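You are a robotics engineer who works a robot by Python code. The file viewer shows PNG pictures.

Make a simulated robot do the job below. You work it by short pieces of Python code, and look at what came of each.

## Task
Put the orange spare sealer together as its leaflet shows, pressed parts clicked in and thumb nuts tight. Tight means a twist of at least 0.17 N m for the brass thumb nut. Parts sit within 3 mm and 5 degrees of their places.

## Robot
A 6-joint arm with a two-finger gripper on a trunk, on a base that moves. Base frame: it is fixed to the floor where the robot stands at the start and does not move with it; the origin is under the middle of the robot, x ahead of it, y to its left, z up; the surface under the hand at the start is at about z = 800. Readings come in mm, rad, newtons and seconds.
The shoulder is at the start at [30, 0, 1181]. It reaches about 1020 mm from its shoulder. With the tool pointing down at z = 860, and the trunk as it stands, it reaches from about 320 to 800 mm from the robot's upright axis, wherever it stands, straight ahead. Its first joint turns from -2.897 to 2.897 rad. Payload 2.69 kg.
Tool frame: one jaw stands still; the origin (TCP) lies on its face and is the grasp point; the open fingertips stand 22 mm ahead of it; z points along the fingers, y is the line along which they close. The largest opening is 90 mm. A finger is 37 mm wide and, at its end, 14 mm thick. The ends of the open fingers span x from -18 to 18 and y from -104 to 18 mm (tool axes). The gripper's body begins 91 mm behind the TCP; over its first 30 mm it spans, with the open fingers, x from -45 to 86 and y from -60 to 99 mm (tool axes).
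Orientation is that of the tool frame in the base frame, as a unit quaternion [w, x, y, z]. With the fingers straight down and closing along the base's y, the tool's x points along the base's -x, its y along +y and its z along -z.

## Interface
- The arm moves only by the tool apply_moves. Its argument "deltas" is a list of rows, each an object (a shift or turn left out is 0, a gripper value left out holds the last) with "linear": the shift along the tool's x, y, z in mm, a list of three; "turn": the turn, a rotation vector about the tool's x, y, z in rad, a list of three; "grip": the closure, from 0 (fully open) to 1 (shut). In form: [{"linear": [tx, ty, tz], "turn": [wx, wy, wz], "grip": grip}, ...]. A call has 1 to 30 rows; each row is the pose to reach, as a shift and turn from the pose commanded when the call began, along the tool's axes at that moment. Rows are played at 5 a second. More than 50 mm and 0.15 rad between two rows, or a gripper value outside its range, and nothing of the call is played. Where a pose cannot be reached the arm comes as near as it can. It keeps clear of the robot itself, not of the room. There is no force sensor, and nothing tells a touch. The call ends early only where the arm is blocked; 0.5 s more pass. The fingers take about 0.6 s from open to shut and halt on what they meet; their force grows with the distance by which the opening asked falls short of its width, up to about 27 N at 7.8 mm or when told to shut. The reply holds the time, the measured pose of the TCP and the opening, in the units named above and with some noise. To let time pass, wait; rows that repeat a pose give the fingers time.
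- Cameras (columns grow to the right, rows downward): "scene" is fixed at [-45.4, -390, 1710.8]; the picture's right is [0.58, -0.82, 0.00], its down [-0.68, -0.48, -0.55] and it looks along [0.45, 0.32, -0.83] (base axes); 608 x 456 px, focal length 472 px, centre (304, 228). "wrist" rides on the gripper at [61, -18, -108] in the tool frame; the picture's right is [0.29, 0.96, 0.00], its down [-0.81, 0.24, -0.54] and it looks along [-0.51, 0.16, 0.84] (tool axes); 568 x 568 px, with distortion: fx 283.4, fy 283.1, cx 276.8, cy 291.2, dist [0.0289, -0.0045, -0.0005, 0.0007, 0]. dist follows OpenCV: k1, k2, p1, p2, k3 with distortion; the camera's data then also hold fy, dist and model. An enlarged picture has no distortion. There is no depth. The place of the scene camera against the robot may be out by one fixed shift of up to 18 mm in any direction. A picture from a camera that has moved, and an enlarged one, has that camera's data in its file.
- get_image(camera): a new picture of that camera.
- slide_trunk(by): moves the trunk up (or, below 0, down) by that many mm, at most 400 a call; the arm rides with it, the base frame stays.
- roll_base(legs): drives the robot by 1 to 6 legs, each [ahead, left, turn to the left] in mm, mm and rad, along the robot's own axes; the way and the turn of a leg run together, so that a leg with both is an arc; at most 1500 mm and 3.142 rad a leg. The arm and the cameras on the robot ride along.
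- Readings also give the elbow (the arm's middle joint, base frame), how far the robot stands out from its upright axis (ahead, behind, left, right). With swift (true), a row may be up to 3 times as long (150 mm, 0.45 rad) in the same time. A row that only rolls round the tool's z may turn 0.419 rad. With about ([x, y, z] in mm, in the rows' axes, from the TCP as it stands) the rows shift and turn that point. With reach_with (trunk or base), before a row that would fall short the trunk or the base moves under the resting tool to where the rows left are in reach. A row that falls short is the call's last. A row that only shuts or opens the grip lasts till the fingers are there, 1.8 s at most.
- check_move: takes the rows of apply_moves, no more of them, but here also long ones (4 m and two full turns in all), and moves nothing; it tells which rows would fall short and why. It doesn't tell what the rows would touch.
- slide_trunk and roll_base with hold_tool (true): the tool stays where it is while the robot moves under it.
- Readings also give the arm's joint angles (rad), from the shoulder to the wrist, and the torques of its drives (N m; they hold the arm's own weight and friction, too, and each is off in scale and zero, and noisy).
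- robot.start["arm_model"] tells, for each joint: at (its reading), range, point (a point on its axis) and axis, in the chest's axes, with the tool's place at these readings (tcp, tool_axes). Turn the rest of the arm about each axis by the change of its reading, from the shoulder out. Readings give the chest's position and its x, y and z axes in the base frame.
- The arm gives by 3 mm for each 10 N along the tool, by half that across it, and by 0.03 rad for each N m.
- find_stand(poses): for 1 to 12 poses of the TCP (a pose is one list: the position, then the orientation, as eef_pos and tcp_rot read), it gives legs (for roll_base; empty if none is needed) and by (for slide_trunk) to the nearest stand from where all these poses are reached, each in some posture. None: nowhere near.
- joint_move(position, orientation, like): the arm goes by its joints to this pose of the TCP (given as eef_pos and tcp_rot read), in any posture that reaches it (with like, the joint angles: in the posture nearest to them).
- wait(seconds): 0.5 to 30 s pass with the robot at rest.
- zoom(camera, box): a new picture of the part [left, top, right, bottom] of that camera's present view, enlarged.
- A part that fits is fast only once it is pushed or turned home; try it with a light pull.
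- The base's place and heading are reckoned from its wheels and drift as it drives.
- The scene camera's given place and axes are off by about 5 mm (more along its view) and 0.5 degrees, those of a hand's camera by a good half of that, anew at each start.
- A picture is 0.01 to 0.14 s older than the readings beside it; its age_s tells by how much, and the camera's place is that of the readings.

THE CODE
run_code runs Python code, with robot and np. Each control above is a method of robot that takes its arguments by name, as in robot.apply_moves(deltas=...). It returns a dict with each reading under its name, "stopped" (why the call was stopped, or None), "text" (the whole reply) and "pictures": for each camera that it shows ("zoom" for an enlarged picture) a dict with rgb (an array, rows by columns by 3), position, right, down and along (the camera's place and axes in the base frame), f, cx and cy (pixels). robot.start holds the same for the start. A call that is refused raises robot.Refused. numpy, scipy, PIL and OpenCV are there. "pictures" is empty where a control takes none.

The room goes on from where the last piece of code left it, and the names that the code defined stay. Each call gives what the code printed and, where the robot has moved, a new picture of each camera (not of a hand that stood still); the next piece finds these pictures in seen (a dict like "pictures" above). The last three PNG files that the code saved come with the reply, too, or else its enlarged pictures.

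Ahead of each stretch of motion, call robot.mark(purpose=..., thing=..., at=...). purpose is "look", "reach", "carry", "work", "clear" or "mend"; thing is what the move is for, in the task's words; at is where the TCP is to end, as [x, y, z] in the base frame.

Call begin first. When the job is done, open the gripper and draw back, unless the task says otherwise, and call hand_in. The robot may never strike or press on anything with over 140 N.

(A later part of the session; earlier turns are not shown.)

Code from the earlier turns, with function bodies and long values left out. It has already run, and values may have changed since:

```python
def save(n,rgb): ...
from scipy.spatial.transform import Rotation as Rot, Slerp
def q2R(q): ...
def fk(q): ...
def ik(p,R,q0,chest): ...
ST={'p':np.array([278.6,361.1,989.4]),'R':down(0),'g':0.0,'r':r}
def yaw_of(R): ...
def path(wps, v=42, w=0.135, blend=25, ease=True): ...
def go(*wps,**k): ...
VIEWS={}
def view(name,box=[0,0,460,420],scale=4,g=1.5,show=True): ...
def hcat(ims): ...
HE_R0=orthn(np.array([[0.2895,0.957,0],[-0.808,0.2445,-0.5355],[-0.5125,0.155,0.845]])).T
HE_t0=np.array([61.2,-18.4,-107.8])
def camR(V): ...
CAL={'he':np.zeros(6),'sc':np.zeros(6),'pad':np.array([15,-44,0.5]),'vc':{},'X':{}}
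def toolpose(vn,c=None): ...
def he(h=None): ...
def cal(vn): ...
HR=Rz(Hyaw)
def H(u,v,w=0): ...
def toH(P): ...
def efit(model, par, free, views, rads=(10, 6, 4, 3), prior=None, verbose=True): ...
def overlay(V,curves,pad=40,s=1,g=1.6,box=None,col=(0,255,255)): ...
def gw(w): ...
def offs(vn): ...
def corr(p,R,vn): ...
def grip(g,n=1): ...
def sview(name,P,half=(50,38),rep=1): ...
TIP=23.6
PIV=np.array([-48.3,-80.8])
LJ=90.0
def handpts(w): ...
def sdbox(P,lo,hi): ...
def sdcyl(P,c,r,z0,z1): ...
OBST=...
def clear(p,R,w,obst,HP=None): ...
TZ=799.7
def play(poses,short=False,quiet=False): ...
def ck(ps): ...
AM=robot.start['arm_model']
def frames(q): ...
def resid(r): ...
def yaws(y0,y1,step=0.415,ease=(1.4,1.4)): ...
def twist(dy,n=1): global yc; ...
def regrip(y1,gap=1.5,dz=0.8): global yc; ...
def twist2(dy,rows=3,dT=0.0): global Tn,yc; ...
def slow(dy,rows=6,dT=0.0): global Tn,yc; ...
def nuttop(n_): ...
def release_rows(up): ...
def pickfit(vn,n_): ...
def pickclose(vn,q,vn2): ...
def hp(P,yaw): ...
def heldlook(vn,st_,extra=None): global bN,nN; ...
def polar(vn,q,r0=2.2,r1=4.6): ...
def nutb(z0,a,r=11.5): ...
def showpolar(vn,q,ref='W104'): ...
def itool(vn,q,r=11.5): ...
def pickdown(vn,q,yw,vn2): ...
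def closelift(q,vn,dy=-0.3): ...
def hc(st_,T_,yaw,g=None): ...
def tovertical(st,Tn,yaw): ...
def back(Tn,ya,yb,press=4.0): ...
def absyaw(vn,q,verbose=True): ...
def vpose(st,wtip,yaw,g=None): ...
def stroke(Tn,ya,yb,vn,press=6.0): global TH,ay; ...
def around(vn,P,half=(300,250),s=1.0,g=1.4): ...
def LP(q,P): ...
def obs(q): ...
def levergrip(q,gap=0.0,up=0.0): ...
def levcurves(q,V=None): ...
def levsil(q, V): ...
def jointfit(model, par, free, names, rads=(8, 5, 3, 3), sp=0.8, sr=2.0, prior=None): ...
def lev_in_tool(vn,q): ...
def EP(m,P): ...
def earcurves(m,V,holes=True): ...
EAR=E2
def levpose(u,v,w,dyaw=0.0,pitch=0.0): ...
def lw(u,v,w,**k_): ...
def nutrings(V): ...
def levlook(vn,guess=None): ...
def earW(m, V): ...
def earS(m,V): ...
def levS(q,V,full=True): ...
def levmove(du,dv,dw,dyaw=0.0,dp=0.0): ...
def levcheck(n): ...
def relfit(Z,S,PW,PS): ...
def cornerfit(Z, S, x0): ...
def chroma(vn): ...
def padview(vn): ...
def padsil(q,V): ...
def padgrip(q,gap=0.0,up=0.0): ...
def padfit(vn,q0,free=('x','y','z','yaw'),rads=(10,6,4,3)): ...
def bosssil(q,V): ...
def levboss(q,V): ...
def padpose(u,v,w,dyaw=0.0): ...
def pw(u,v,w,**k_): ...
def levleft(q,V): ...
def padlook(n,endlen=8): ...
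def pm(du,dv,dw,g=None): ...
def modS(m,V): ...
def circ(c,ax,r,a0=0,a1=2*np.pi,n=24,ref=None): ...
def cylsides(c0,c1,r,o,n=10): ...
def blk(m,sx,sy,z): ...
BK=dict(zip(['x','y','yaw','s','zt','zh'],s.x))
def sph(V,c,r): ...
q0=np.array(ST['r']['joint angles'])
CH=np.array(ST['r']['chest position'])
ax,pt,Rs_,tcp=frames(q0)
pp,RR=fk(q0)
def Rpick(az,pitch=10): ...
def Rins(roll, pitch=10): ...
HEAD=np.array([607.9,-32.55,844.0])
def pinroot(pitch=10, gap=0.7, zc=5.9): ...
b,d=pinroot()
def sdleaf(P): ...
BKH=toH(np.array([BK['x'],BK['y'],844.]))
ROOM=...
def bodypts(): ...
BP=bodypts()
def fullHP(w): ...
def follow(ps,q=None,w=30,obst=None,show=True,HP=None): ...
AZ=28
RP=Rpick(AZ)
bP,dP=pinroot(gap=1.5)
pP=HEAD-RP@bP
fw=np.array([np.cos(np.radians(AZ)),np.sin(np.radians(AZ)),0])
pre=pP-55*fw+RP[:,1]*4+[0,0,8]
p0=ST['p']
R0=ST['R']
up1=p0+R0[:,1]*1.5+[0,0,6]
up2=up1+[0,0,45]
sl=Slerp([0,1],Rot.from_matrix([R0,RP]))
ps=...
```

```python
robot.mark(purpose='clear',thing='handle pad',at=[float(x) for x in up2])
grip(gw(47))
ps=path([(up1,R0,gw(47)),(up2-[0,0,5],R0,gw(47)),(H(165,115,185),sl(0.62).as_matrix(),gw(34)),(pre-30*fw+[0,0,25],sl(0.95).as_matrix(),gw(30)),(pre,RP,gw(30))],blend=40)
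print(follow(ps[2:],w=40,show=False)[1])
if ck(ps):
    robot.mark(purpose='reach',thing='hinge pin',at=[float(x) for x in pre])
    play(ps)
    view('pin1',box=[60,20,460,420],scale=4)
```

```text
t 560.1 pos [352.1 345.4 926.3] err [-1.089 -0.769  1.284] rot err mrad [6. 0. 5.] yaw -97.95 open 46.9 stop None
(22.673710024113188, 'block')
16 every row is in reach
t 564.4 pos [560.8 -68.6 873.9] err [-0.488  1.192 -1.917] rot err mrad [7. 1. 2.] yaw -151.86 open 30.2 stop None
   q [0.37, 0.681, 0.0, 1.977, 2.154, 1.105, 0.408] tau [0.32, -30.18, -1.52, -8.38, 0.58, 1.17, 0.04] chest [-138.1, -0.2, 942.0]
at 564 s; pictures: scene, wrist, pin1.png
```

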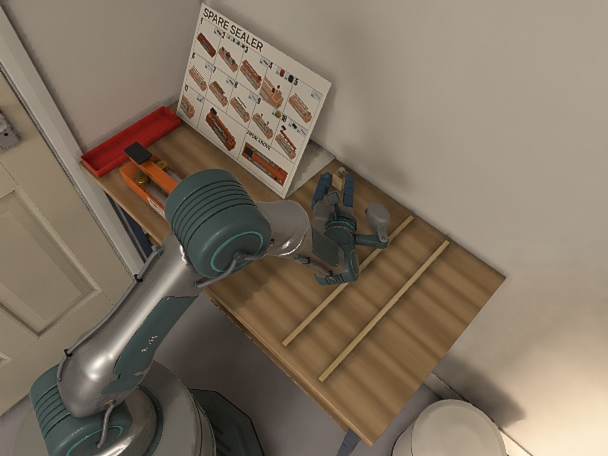

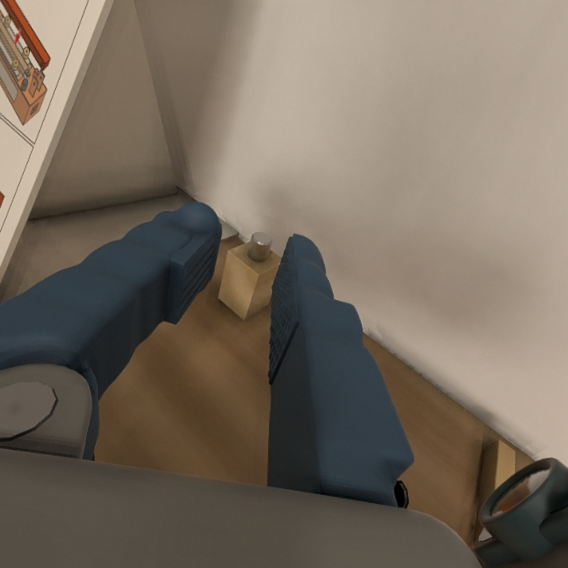

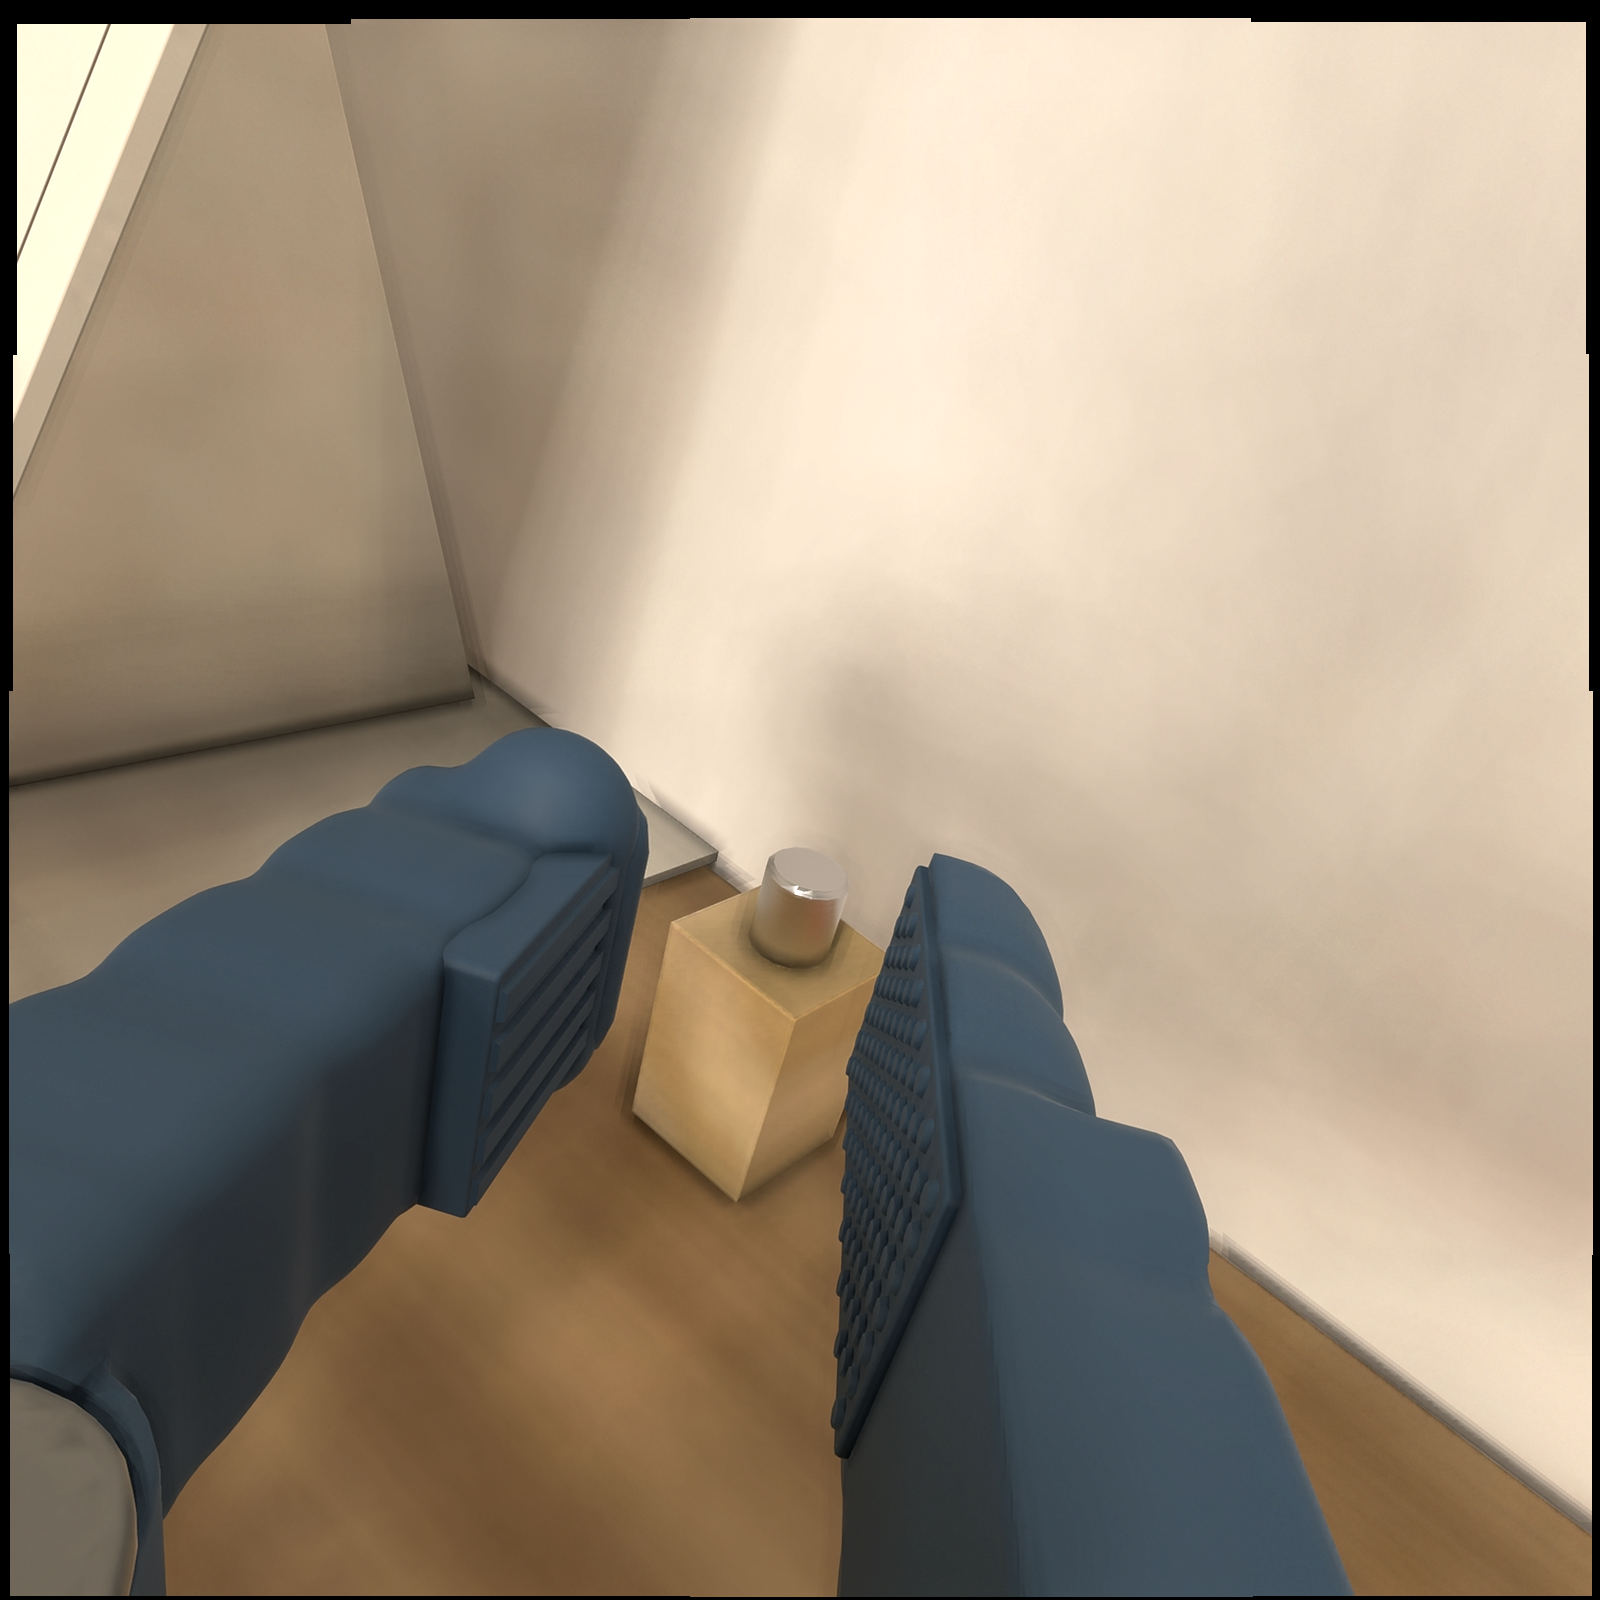

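```python
def bkcurves(m,V):
    o=np.array(V['position']);zt=m['zt'];out=[]
    E=lambda a,b,n=10: np.linspace(a+(b-a)*.1,a+(b-a)*.9,n)
    out+=[E(blk(m,-1,1,zt),blk(m,-1,-1,zt)),E(blk(m,-1,1,zt),blk(m,-1,1,TZ)),E(blk(m,-1,-1,zt),blk(m,-1,-1,TZ)),E(blk(m,-1,1,TZ),blk(m,-1,-1,TZ)),
          E(blk(m,-1,-1,TZ),blk(m,0.6,-1,TZ)),E(blk(m,-1,-1,zt),blk(m,0.6,-1,zt)),E(blk(m,-1,1,zt),blk(m,0.3,1,zt))]
    c=np.array([m.get('hx',m['x']),m.get('hy',m['y']),0]);z=np.array([0,0,1.])
    out+=cylsides(c+z*(zt+2),c+z*(m['zh']-2),7,o,8)
    out.append(circ(c+z*m['zh'],z,5.8,n=20))
    return out
V=cal('pin1');S=sview('s_pin1',HEAD,half=(30,24),rep=2)
save('o.png',hcat([overlay(V,bkcurves(BK,V),s=2,g=1.2),overlay(S,bkcurves(BK,S),s=3,g=1.3,box=[0,0,360,288])]))
```

```text
at 564 s; pictures: o.png
```

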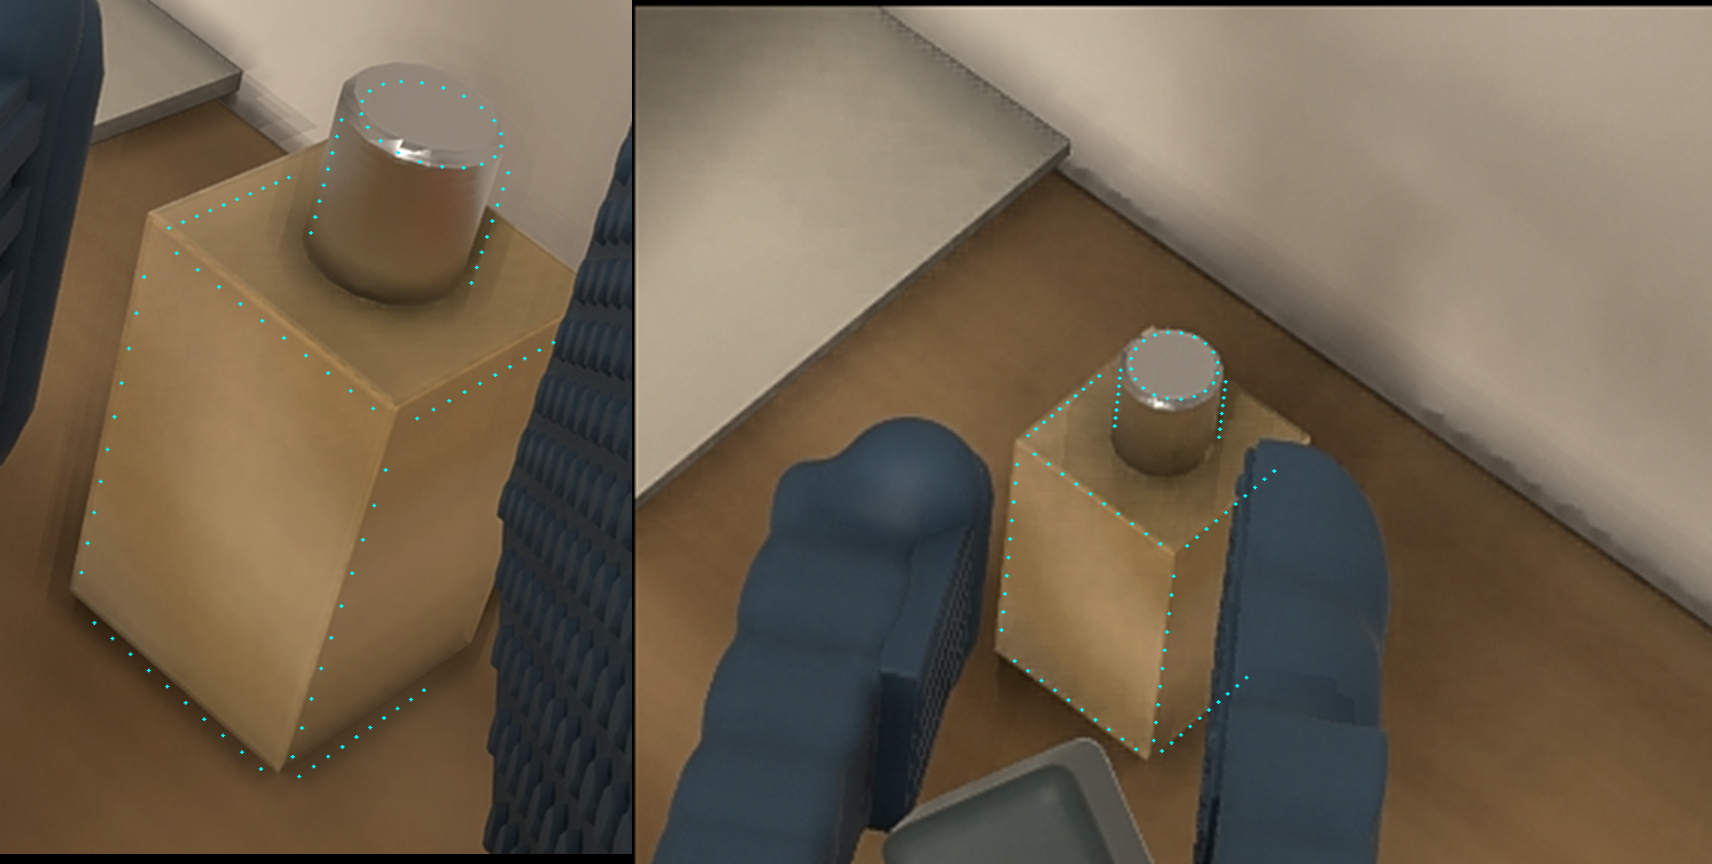

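```python
def bkc2(m,V):
    return [c+[0,0,m.get('dz',0)] for c in bkcurves(m,V)]
m0=dict(BK,dz=0,s=14.0,zt=TZ+44,zh=TZ+59)
for fr in (['x','y'],['x','y','yaw'],['x','y','yaw','dz'],['x','y','yaw','zt','zh','s']):
    m1=efit(bkc2,m0,fr,[V],rads=(12,8,5,3))
    print('  rel tool',((np.array([m1['x'],m1['y'],m1['zt']+m1['dz']])-toolpose('pin1')[0])@toolpose('pin1')[1]).round(2))
ms=efit(bkc2,m0,['x','y','yaw'],[S],rads=(5,3,2))
m1=efit(bkc2,m0,['x','y','yaw'],[V],rads=(12,8,5,3))
print(offs('pin1')[0],Rot.from_matrix(offs('pin1')[1]).as_rotvec())
save('o.png',hcat([overlay(V,bkc2(m1,V),s=2,g=1.2),overlay(S,bkc2(ms,S),s=3,g=1.3,box=[0,0,360,288])]))
```

```text
{'x': 609.48, 'y': -30.93} n 99 med px 0.73
  rel tool [-20.67  -9.57  65.11]
{'x': 609.47, 'y': -30.92, 'yaw': -367.03} n 99 med px 0.70
  rel tool [-20.68  -9.6   65.1 ]
{'x': 607.45, 'y': -31.87, 'yaw': -7.2, 'dz': 2.12} n 99 med px 0.71
  rel tool [-18.97  -9.72  62.55]
{'x': 609.31, 'y': -31.08, 'yaw': -7.33, 'zt': 844.63, 'zh': 857.77, 's': 14.15} n 97 med px 0.37
  rel tool [-19.8   -9.53  64.73]
{'x': 608.0, 'y': -31.9, 'yaw': -7.03} n 96 med px 0.36
{'x': 609.47, 'y': -30.92, 'yaw': -367.03} n 99 med px 0.70
[-0.605  1.679 -0.58 ] [0.007 0.002 0.002]
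at 564 s; pictures: o.png
```

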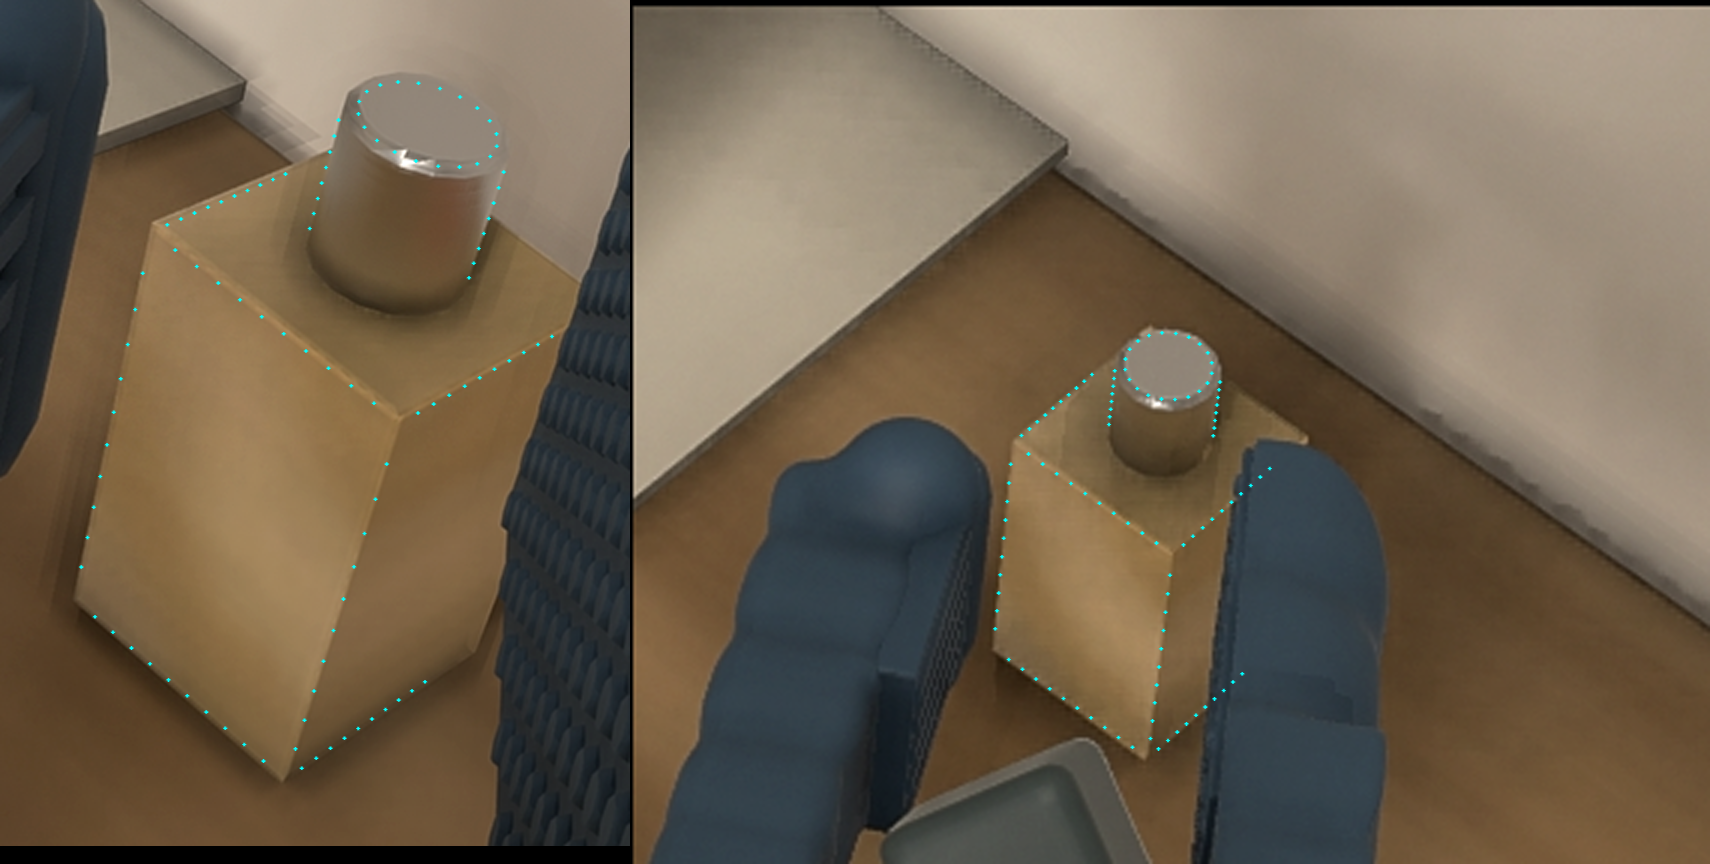

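```python
def avgpose(n=12):
    Ps=[];Rs=[]
    for i in range(n):
        r=robot.get_image(camera='wrist');V_=r['pictures']['wrist'];R=camR(V_)@HE_R0.T;Ps.append(np.array(V_['position'])-R@HE_t0);Rs.append(R)
    Ps=np.array(Ps);Rm=Rot.from_matrix(np.array(Rs)).mean().as_matrix()
    print('pose',Ps.mean(0).round(2),'sd',Ps.std(0).round(2),'cmd err',(Ps.mean(0)-ST['p']).round(2),'rot err',(Rot.from_matrix(Rm@ST['R'].T).as_rotvec()*1000).round(1),'rot sd',(np.array([Rot.from_matrix(R@Rm.T).as_rotvec() for R in Rs]).std(0)*1000).round(1))
    return Ps.mean(0),Rm
def setpose(vn,p,R):
    CAL['vc'][vn]=np.zeros(6);p0_,R0_=toolpose(vn);CAL['vc'][vn]=np.r_[p-p0_,Rot.from_matrix(R@R0_.T).as_rotvec()*1000];print(vn,CAL['vc'][vn].round(2))
pa,Ra=avgpose()
print(robot.get_image(camera='wrist').keys())
```

```text
pose [560.57 -67.63 876.57] sd [0. 0. 0.] cmd err [-0.72  2.17  0.76] rot err [6.5 3.5 1.7] rot sd [0. 0. 0.]
dict_keys(['stopped', 'text', 'taken', 'pictures'])
at 564 s; pictures: none, as the robot has not moved
```

```python
def avgpose(n=3):
    Ps=[];Rs=[];Pe=[];Re=[];rs=[ST['r']]
    for i in range(n+1):
        if i: rs.append(robot.wait(seconds=0.5))
        r=rs[-1];Pe.append(np.array(r['eef_pos']));Re.append(q2R(r['tcp_rot']))
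        V_=robot.get_image(camera='wrist')['pictures']['wrist'];R=camR(V_)@HE_R0.T;Ps.append(np.array(V_['position'])-R@HE_t0);Rs.append(R)
    print('cam',(np.array(Ps)-ST['p']).round(1).tolist(),'\neef',(np.array(Pe)-ST['p']).round(1).tolist())
    P=np.array(Ps+Pe);Rm=Rot.from_matrix(np.array(Rs+Re)).mean().as_matrix()
    print('cmd err',(P.mean(0)-ST['p']).round(2),'rot err',(Rot.from_matrix(Rm@ST['R'].T).as_rotvec()*1000).round(1),'rot sd',(np.array([Rot.from_matrix(R@Rm.T).as_rotvec() for R in Rs+Re]).std(0)*1000).round(1))
    ST['rs']=rs
    return P.mean(0),Rm
pa,Ra=avgpose(3);setpose('pin1',pa,Ra);V=cal('pin1')
for zt in (44,45):
  m0=dict(BK,dz=0,s=14.0,zt=TZ+zt,zh=TZ+zt+15)
  for fr in (['x','y'],['x','y','dz']):
    m1=efit(bkc2,m0,fr,[V],rads=(12,8,5,3))
    print('  rel tool',((np.array([m1['x'],m1['y'],m1['zt']+m1['dz']])-pa)@Ra).round(2))
E0=np.mean([resid(r) for r in ST['rs']],0);print(E0)
```

```text
cam [[-0.7, 2.2, 0.8], [-0.8, 2.0, 0.7], [-0.8, 2.0, 0.7], [-0.8, 2.0, 0.7]] 
eef [[-0.5, 1.2, -1.9], [-0.6, 1.1, -1.9], [-0.6, 1.0, -1.9], [-0.6, 1.1, -1.9]]
cmd err [-0.69  1.57 -0.58] rot err [6.8 2.3 2.1] rot sd [0.2 1.4 0.3]
pin1 [-0.08 -0.11 -0.01  0.14 -0.18  0.11]
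{'x': 609.41, 'y': -31.03} n 99 med px 0.73
  rel tool [-20.68  -9.57  65.12]
{'x': 607.02, 'y': -32.28, 'dz': 2.53} n 99 med px 0.58
  rel tool [-18.66  -9.62  62.03]
{'x': 609.1, 'y': -31.15} n 99 med px 0.44
  rel tool [-19.75  -9.62  64.63]
{'x': 608.79, 'y': -31.33, 'dz': 0.32} n 99 med px 0.48
  rel tool [-19.5   -9.61  64.22]
[-0.043 -0.419 -0.775 -0.049 -0.408 -0.07 ]
at 566 s; pictures: scene, wrist
```

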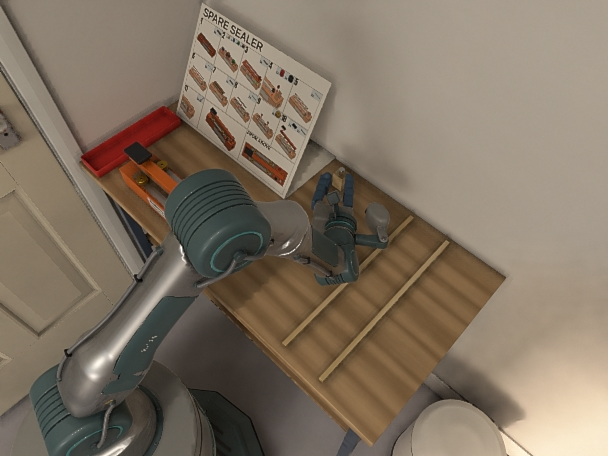

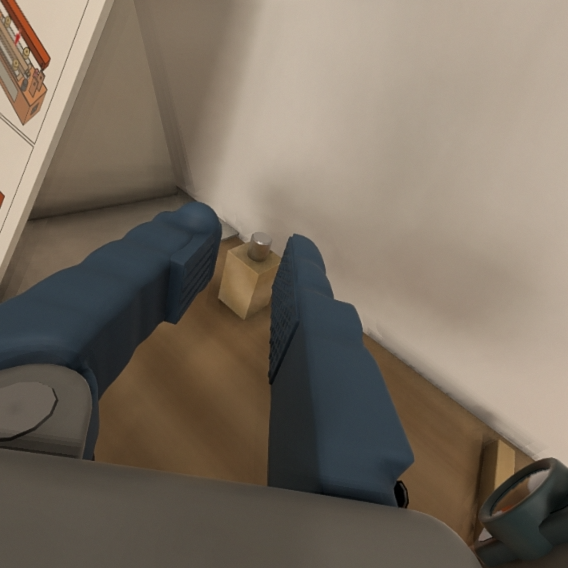

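```python
A=[];B=[];nm=[];ang=[]
for k,V_ in VIEWS.items():
    if 'r' in V_ and V_.get('cam')=='wrist':
        R2=q2R(V_['r']['tcp_rot']);pe=np.array(V_['r']['eef_pos']);R1=camR(V_)@HE_R0.T
        A.append(np.hstack([R1,np.eye(3)]));B.append(np.array(V_['position'])-pe);nm.append(k);ang.append(Rot.from_matrix(R2@R1.T).as_rotvec()*1000)
A=np.array(A);B=np.array(B);x=np.linalg.lstsq(A.reshape(-1,6),B.ravel(),rcond=None)[0];print(x.round(2),HE_t0)
res=B-A@x;print(len(nm),res.std(0).round(2),res[-1].round(2))
raw=B-A[:,:,:3]@HE_t0
for i in range(0,len(nm),4): print(nm[i],'yaw %.0f'%yaw_of(A[i][:,:3]),raw[i].round(1),res[i].round(1),ang[i].round(1),CAL['vc'].get(nm[i],np.zeros(6)).round(1)[:3])
print(nm[-1],raw[-1].round(1),ang[-1].round(1));print(he(None))
```

```text
[  61.02  -18.6  -107.44    0.23    0.32    1.18] [  61.2  -18.4 -107.8]
222 [0.9  0.89 0.86] [-0.66  0.32  1.73]
W1 yaw 0 [ 1.3  0.3 -0. ] [ 0.9  0.2 -0.9] [ 1.  -1.1 -1.5] [-0.3  0.3 -0. ]
W4 yaw 172 [-0.1  0.5 -0.1] [-0.1 -0.1 -0.9] [-1.7 -2.5  4.1] [ 0.2  0.1 -0.8]
W7 yaw 172 [1.3 0.7 0.3] [ 1.2  0.1 -0.5] [ 1.7 -0.1  0.5] [0. 0. 0.]
W10 yaw 172 [-1.   0.   0.5] [-1.1 -0.5 -0.3] [0.3 0.9 3.4] [-0.   0.   0.5]
W14 yaw -8 [ 1.5 -1.3  2.3] [ 1.1 -1.4  1.5] [0.9 0.5 3. ] [-0.   0.  -0.1]
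W16 yaw 172 [ 0.3 -0.5  0.8] [ 0.3 -1.  -0. ] [0.1 0.8 3.8] [ 0.3  0.3 -0.3]
N0 yaw 172 [0.2 0.7 1.4] [0.1 0.2 0.6] [ 0.3 -0.9  2.9] [ 0.3 -0.9 -0.6]
N4 yaw 172 [-1.2  0.5  0.6] [-1.3 -0.  -0.2] [ 1.  -2.7  4. ] [ 0.6 -0.3 -0.3]
W21 yaw -8 [ 0.3 -0.6  1.2] [-0.1 -0.7  0.4] [ 0.4 -1.2  2.1] [0. 0. 0.]
W24z yaw -8 [0.7 0.6 1.1] [0.3 0.6 0.3] [ 2.5 -0.7 -0.2] [-0.7  0.6 -0.3]
W28 yaw 12 [-0.6  0.9  1.8] [-1.   0.7  1. ] [1.  0.2 0.6] [0. 0. 0.]
W31 yaw 12 [-0.   0.4 -0.3] [-0.4  0.2 -1.1] [-1.4  1.4  4.4] [-0.3 -0.1 -0. ]
W35 yaw 8 [0.4 0.3 0.7] [ 0.   0.1 -0.1] [-0.3  0.9 -1.1] [0. 0. 0.]
W38 yaw -25 [ 0.5 -0.5 -0.2] [ 0.1 -0.6 -1. ] [2.  0.1 0.1] [-0.3 -0.1  0.1]
W42 yaw -83 [0.2 2.1 1.7] [-0.   1.9  1. ] [-0.2 -2.8  2.4] [0. 0. 0.]
W46 yaw -108 [ 0.5  1.8 -0. ] [ 0.4  1.6 -0.8] [ 1.1 -2.2  4.8] [0. 0. 0.]
W49 yaw -98 [ 0.6 -0.1 -1.1] [ 0.5 -0.2 -1.9] [ 2.6 -0.7  5.3] [-0.  -0.3 -0.7]
W52 yaw -98 [-1.8  1.   0.1] [-1.9  0.8 -0.7] [0.  2.  3.6] [ 0.5  0.3 -0.8]
W56z yaw -117 [-0.8  0.2  1.5] [-0.9  0.   0.8] [0.9 0.9 1.3] [0. 0. 0.]
W59 yaw -116 [0.2 0.4 1.1] [0.2 0.1 0.3] [ 0.3 -1.3 -3.3] [0. 0. 0.]
W63 yaw -107 [0.4 0.1 0.1] [ 0.3 -0.1 -0.7] [ 0.3 -0.1  2.1] [0. 0. 0.]
W67 yaw 84 [2.2 0.5 1.7] [1.9 0.  1. ] [5.1 2.9 2.2] [-0.6 -0.8 -0.8]
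W72 yaw 82 [0.7 0.4 0.5] [ 0.3 -0.1 -0.3] [1.  4.4 4.3] [-0.8 -0.6  0.8]
W77 yaw 115 [ 1.1 -0.9  1.9] [ 0.9 -1.4  1.1] [-2.  -0.9  0.2] [0. 0. 0.]
W81 yaw 82 [0.5 2.2 2. ] [0.3 1.7 1.2] [0.3 0.6 1.7] [-0.1 -0.6  0.4]
W86 yaw -7 [ 0.5 -0.   0.4] [ 0.1 -0.2 -0.4] [-1.2  2.5  2.1] [0. 0. 0.]
W89b yaw -97 [0.2 0.3 0.9] [0.  0.2 0.2] [-0.2  2.2  2.6] [-1.7  1.1 -0.8]
L2 yaw -98 [-0.3  1.3 -0.1] [-0.5  1.2 -0.9] [-1.   0.8  3.6] [0. 0. 0.]
W96 yaw 63 [ 1.1 -1.5  0.3] [ 0.7 -1.9 -0.5] [0.1 0.4 2. ] [0. 0. 0.]
W100 yaw -148 [-0.2 -0.4  0.3] [-0.3 -0.7 -0.5] [-0.  -1.1  2.3] [-0.6  0.2  0.1]
W104 yaw -128 [0.7 1.1 1.3] [0.7 0.8 0.5] [ 0.5 -0.   0.3] [-0.1  0.3 -0.3]
W108 yaw -142 [ 1.2  0.9 -0.2] [ 1.3  0.5 -1. ] [3.3 1.5 1.1] [-0.6  0.1  0.2]
W112 yaw -96 [ 1.5 -0.7  0.7] [ 1.4 -0.9 -0.1] [-0.2  1.2  1.5] [-0.5  0.3  0.4]
W116 yaw -83 [-0.8 -1.  -0.2] [-1.  -1.1 -0.9] [-2.  -0.8  1.2] [-0.3  0.   0.4]
W120 yaw -110 [ 0.9 -0.4  0.8] [ 0.8 -0.6  0.1] [5.9 3.8 7.8] [-0.  -0.6 -0.4]
W123 yaw -19 [1.1 0.3 0.1] [ 0.8  0.2 -0.7] [-1.4  0.4  3.7] [0. 0. 0.]
W126 yaw 3 [-0.6 -0.6  0.3] [-1.  -0.8 -0.5] [-2.   0.7  1.1] [0. 0. 0.]
W130 yaw 135 [ 0.6 -0.4  1. ] [ 0.4 -0.9  0.2] [-2.  -4.2  2.9] [ 0.7  0.2 -0.1]
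W134 yaw -146 [0.9 0.8 1.2] [0.9 0.4 0.4] [-0.3 -0.9  1.9] [ 0.3  0.  -0.1]
W200 yaw 96 [1.5 0.3 1.4] [ 1.3 -0.2  0.6] [-0.5  0.1  1.5] [-1.  -0.5  0.2]
W204 yaw 129 [-1.3  0.9 -0.1] [-1.6  0.3 -0.9] [-1.3 -0.4  0.2] [0. 0. 0.]
W208 yaw 160 [0.7 0.5 1.9] [0.6 0.  1.1] [-0.3  0.6  3.2] [-0.1 -0.9 -0.3]
W212 yaw -135 [-1.5  0.7 -0.7] [-1.5  0.4 -1.5] [ 3.3 -0.4  2.3] [-0.2  0.5  0.9]
W216 yaw 102 [ 0.  -0.8  1.3] [-0.2 -1.3  0.6] [0.8 0.1 2. ] [ 0.1 -0.1 -0.1]
W220 yaw 82 [0.8 1.4 1.3] [0.5 0.9 0.5] [-0.3 -3.3  4.8] [0. 0. 0.]
W224 yaw -154 [ 1.1 -0.3  0.7] [ 1.1 -0.7 -0.2] [ 3. -3.  1.] [-0.  -0.1 -0.3]
W228 yaw -131 [-1.  -0.7  1.5] [-1.  -1.   0.7] [ 0.7 -0.8 -1.3] [ 0.1  0.1 -0.1]
L3 yaw -92 [-0.4 -0.4 -1.2] [-0.6 -0.5 -1.9] [ 0.3  0.5 -0.6] [0. 0. 0.]
W235 yaw -98 [-0.2  0.8  2.2] [-0.2  0.6  1.4] [ 1.6 -0.3  2.5] [ 0.   0.1 -0.5]
W237 yaw -98 [-0.7  2.1 -0. ] [-0.7  2.  -0.9] [ 1.4 -0.6 -0.2] [ 0.2 -0.2  0.7]
Wpad# yaw -22 [-1.1 -1.1  2.2] [-1.5 -1.2  1.4] [ 2.7 -2.6  0.6] [-0.1 -0.1  0.1]
W240 yaw -26 [-0.3 -0.4  0.8] [-0.6 -0.5 -0. ] [-0.1 -0.5  1.2] [0.9 0.2 0. ]
W242 yaw -26 [ 0.9 -2.   1.1] [ 0.6 -2.   0.3] [ 3.5 -0.8 -1.6] [0. 0. 0.]
W244 yaw -98 [-0.2  0.4  0.8] [-0.3  0.3  0. ] [2.3 0.7 1.7] [-1.1  0.1  0.7]
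W246 yaw -98 [ 0.6  1.1 -0.3] [ 0.6  1.  -1.1] [-2.1  1.2  3. ] [-0.9  0.1  0.7]
W248 yaw -98 [-0.4  0.4  0.3] [-0.4  0.3 -0.5] [0.2 0.2 3.5] [-0.7  0.1  0.4]
pin1 [-0.2  1.   2.7] [ 0.6 -2.6  0.7]
(array([  62.931,  -20.07 , -110.3  ]), array([[ 0.292, -0.808, -0.513],
       [ 0.957,  0.248,  0.153],
       [ 0.004, -0.535,  0.845]]))
at 566 s; pictures: none, as the robot has not moved
```

```python
HEAD=np.array([608.9,-31.3,TZ+45]);pP=HEAD-RP@bP
p1,R1=corr(pP-12*fw+RP[:,1]*2+[0,0,1.5],RP,'pin1')
robot.mark(purpose='reach',thing='hinge pin',at=[float(x) for x in pP])
go((p1,R1,gw(26)),v=22)
view('pin2',box=[130,150,380,420],scale=6,show=False);V=cal('pin2')
m0=dict(BK,x=HEAD[0],y=HEAD[1],yaw=-7.2,dz=0,s=14.0,zt=TZ+45,zh=TZ+60)
pa,Ra=toolpose('pin2');print(offs('pin2')[0],Rot.from_matrix(offs('pin2')[1]).as_rotvec())
for fr in (['x','y','dz'],['x','y']):
    m1=efit(bkc2,m0,fr,[V],rads=(14,8,5,3))
    print('  rel tool',((np.array([m1['x'],m1['y'],m1['zt']+m1['dz']])-pa)@Ra).round(2))
save('o.png',overlay(V,bkc2(m1,V),s=1,g=1.2,box=[0,0,1500,1600]))
```

```text
t 567.1 pos [599.3 -47.4 871. ] err [-0.704  0.754  0.398] rot err mrad [7. 1. 6.] yaw -151.75 open 26.3 stop None
   q [0.304, 0.731, 0.0, 1.878, 2.197, 1.051, 0.428] tau [0.91, -31.34, -1.67, -9.73, 0.62, 1.05, 0.1] chest [-137.9, -0.1, 942.0]
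[-0.755  0.794  1.039] [0.008 0.002 0.004]
{'x': 608.51, 'y': -32.2, 'dz': 0.87} n 103 med px 0.53
  rel tool [-23.03  -8.99  19.59]
{'x': 609.16, 'y': -31.97} n 102 med px 0.81
  rel tool [-23.78  -8.89  20.41]
at 567 s; pictures: scene, wrist, o.png
```

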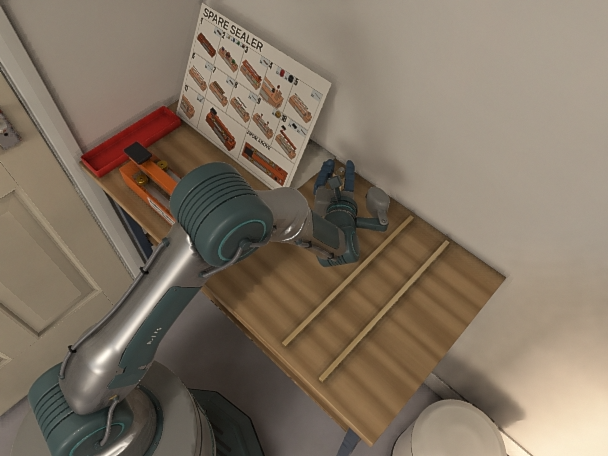

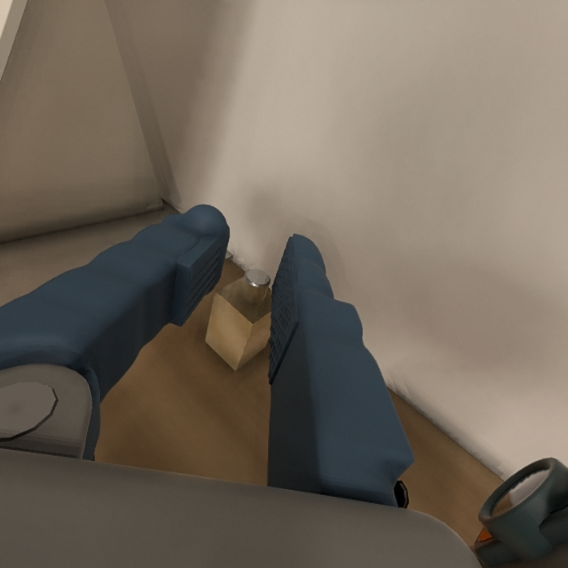

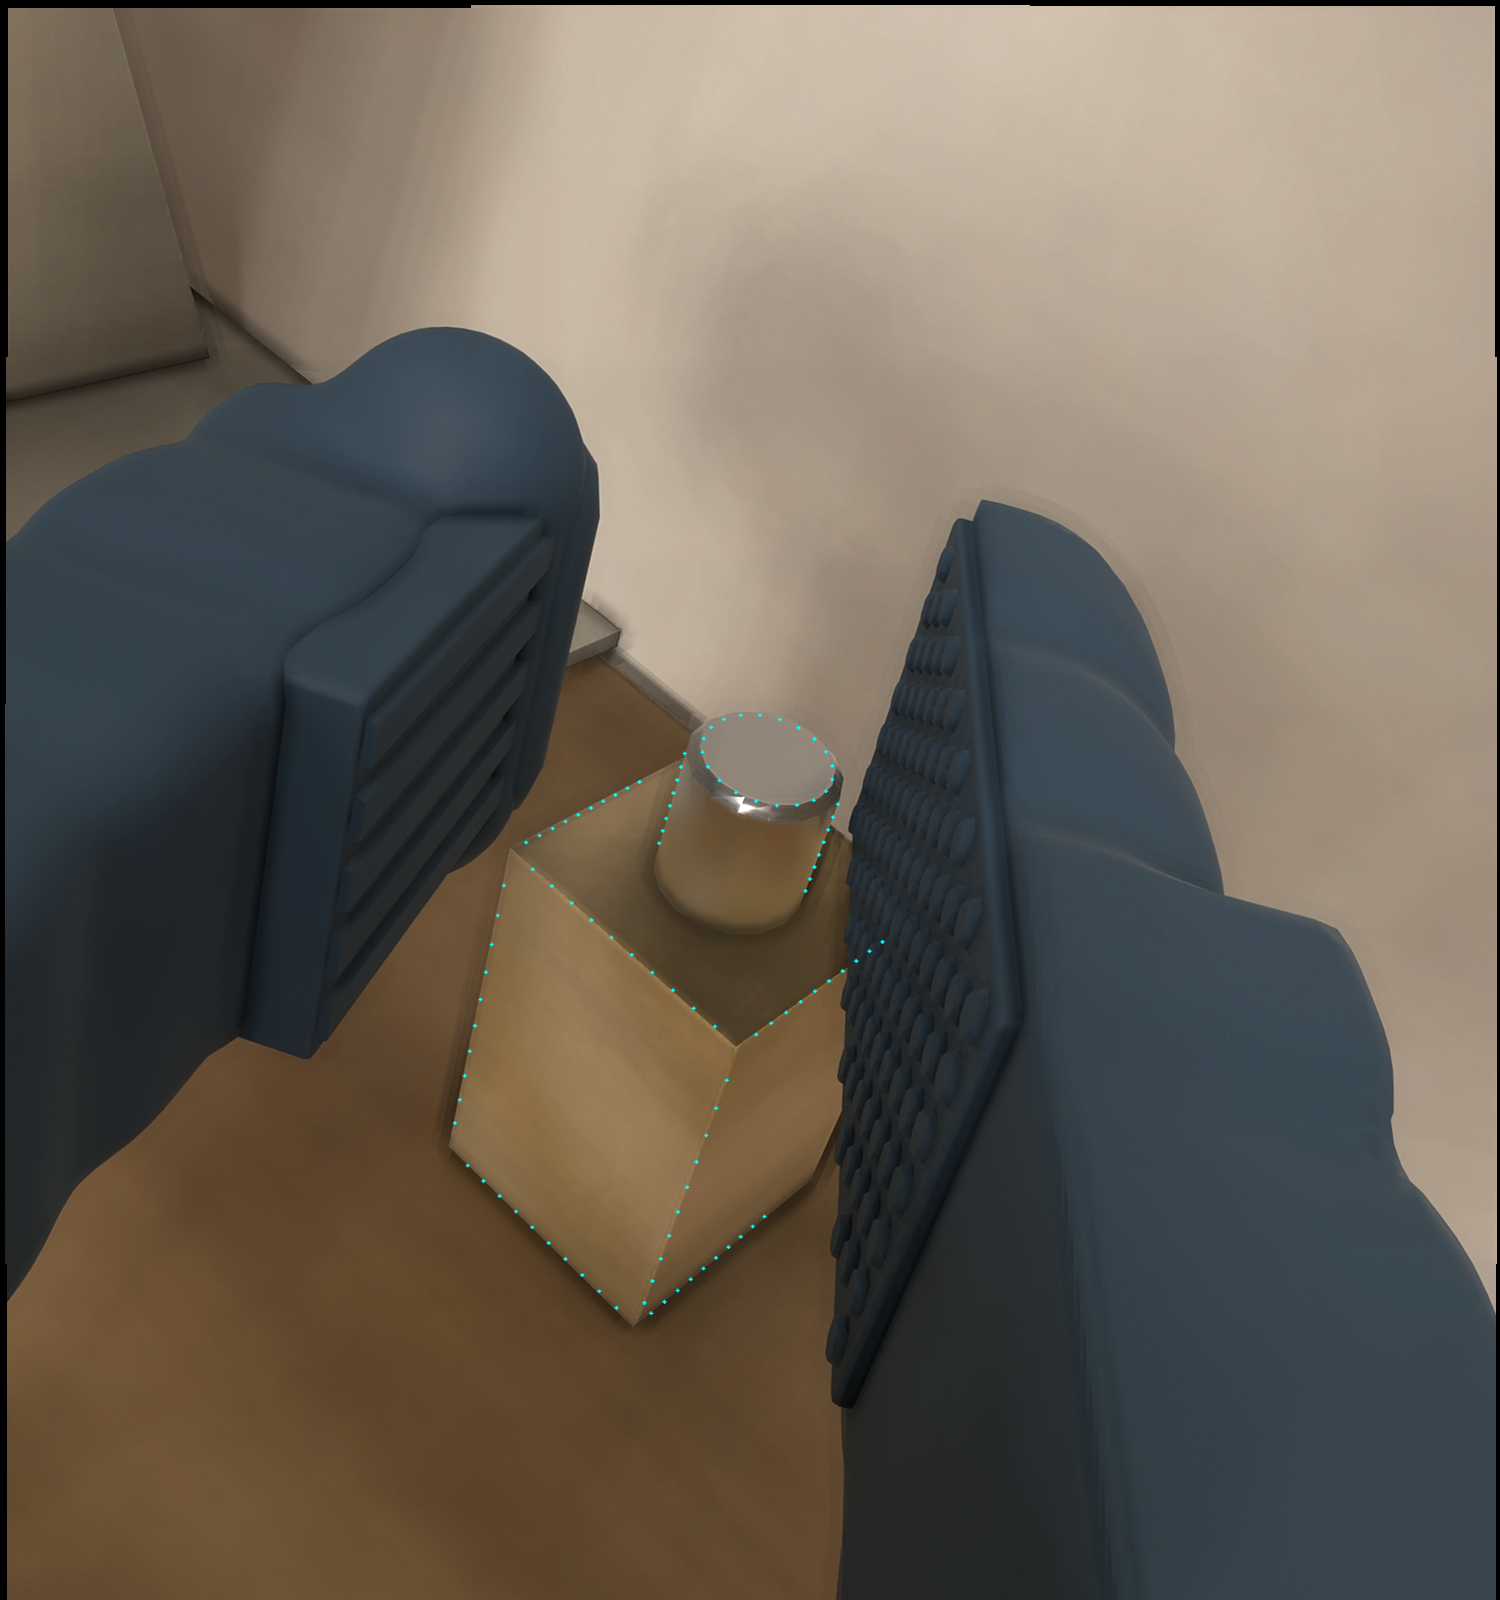

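```python
HEAD=pa+Ra@np.array([-23.3,-8.95,19.9]);print(HEAD)
bP,dP=pinroot(gap=1.7);print(bP)
pP=HEAD-RP@(bP+[0,-0.5,0])
p1,R1=corr(pP,RP,'pin2')
go((p1,R1,gw(22)),v=8)
view('pin3',box=[150,170,350,420],scale=6,show=False);V=cal('pin3')
m0=dict(BK,x=HEAD[0],y=HEAD[1],yaw=-7.2,dz=0,s=14.0,zt=TZ+45,zh=TZ+60)
pa,Ra=toolpose('pin3');print(offs('pin3')[0],Rot.from_matrix(offs('pin3')[1]).as_rotvec())
for fr in (['x','y'],['x','y','dz']):
    m1=efit(bkc2,m0,fr,[V],rads=(14,8,5,3))
    print('  rel tool',((np.array([m1['x'],m1['y'],m1['zt']+m1['dz']])-pa)@Ra).round(2))
print(resid(ST['r']),E0)
save('o.png',overlay(V,bkc2(m1,V),s=1,g=1.3,box=[0,0,1200,1500]))
```

```text
[608.758 -32.115 845.256]
[-23.02   -7.      7.755]
t 568.2 pos [609.3 -40.9 867.4] err [-0.521  0.34  -0.834] rot err mrad [ 2. -1.  7.] yaw -151.88 open 22.3 stop None
   q [0.288, 0.747, 0.0, 1.85, 2.211, 1.037, 0.426] tau [0.77, -32.12, -1.37, -9.91, 0.6, 1.04, 0.08] chest [-137.8, -0.1, 942.0]
[-0.151  0.68  -0.431] [ 0.002 -0.001  0.006]
{'x': 608.58, 'y': -31.33} n 102 med px 0.68
  rel tool [-22.11  -8.78   7.35]
{'x': 608.56, 'y': -31.34, 'dz': 0.03} n 101 med px 0.72
  rel tool [-22.09  -8.78   7.32]
[ 0.118 -0.558 -1.029 -0.023 -0.461 -0.08 ] [-0.043 -0.419 -0.775 -0.049 -0.408 -0.07 ]
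at 568 s; pictures: scene, wrist, o.png
```

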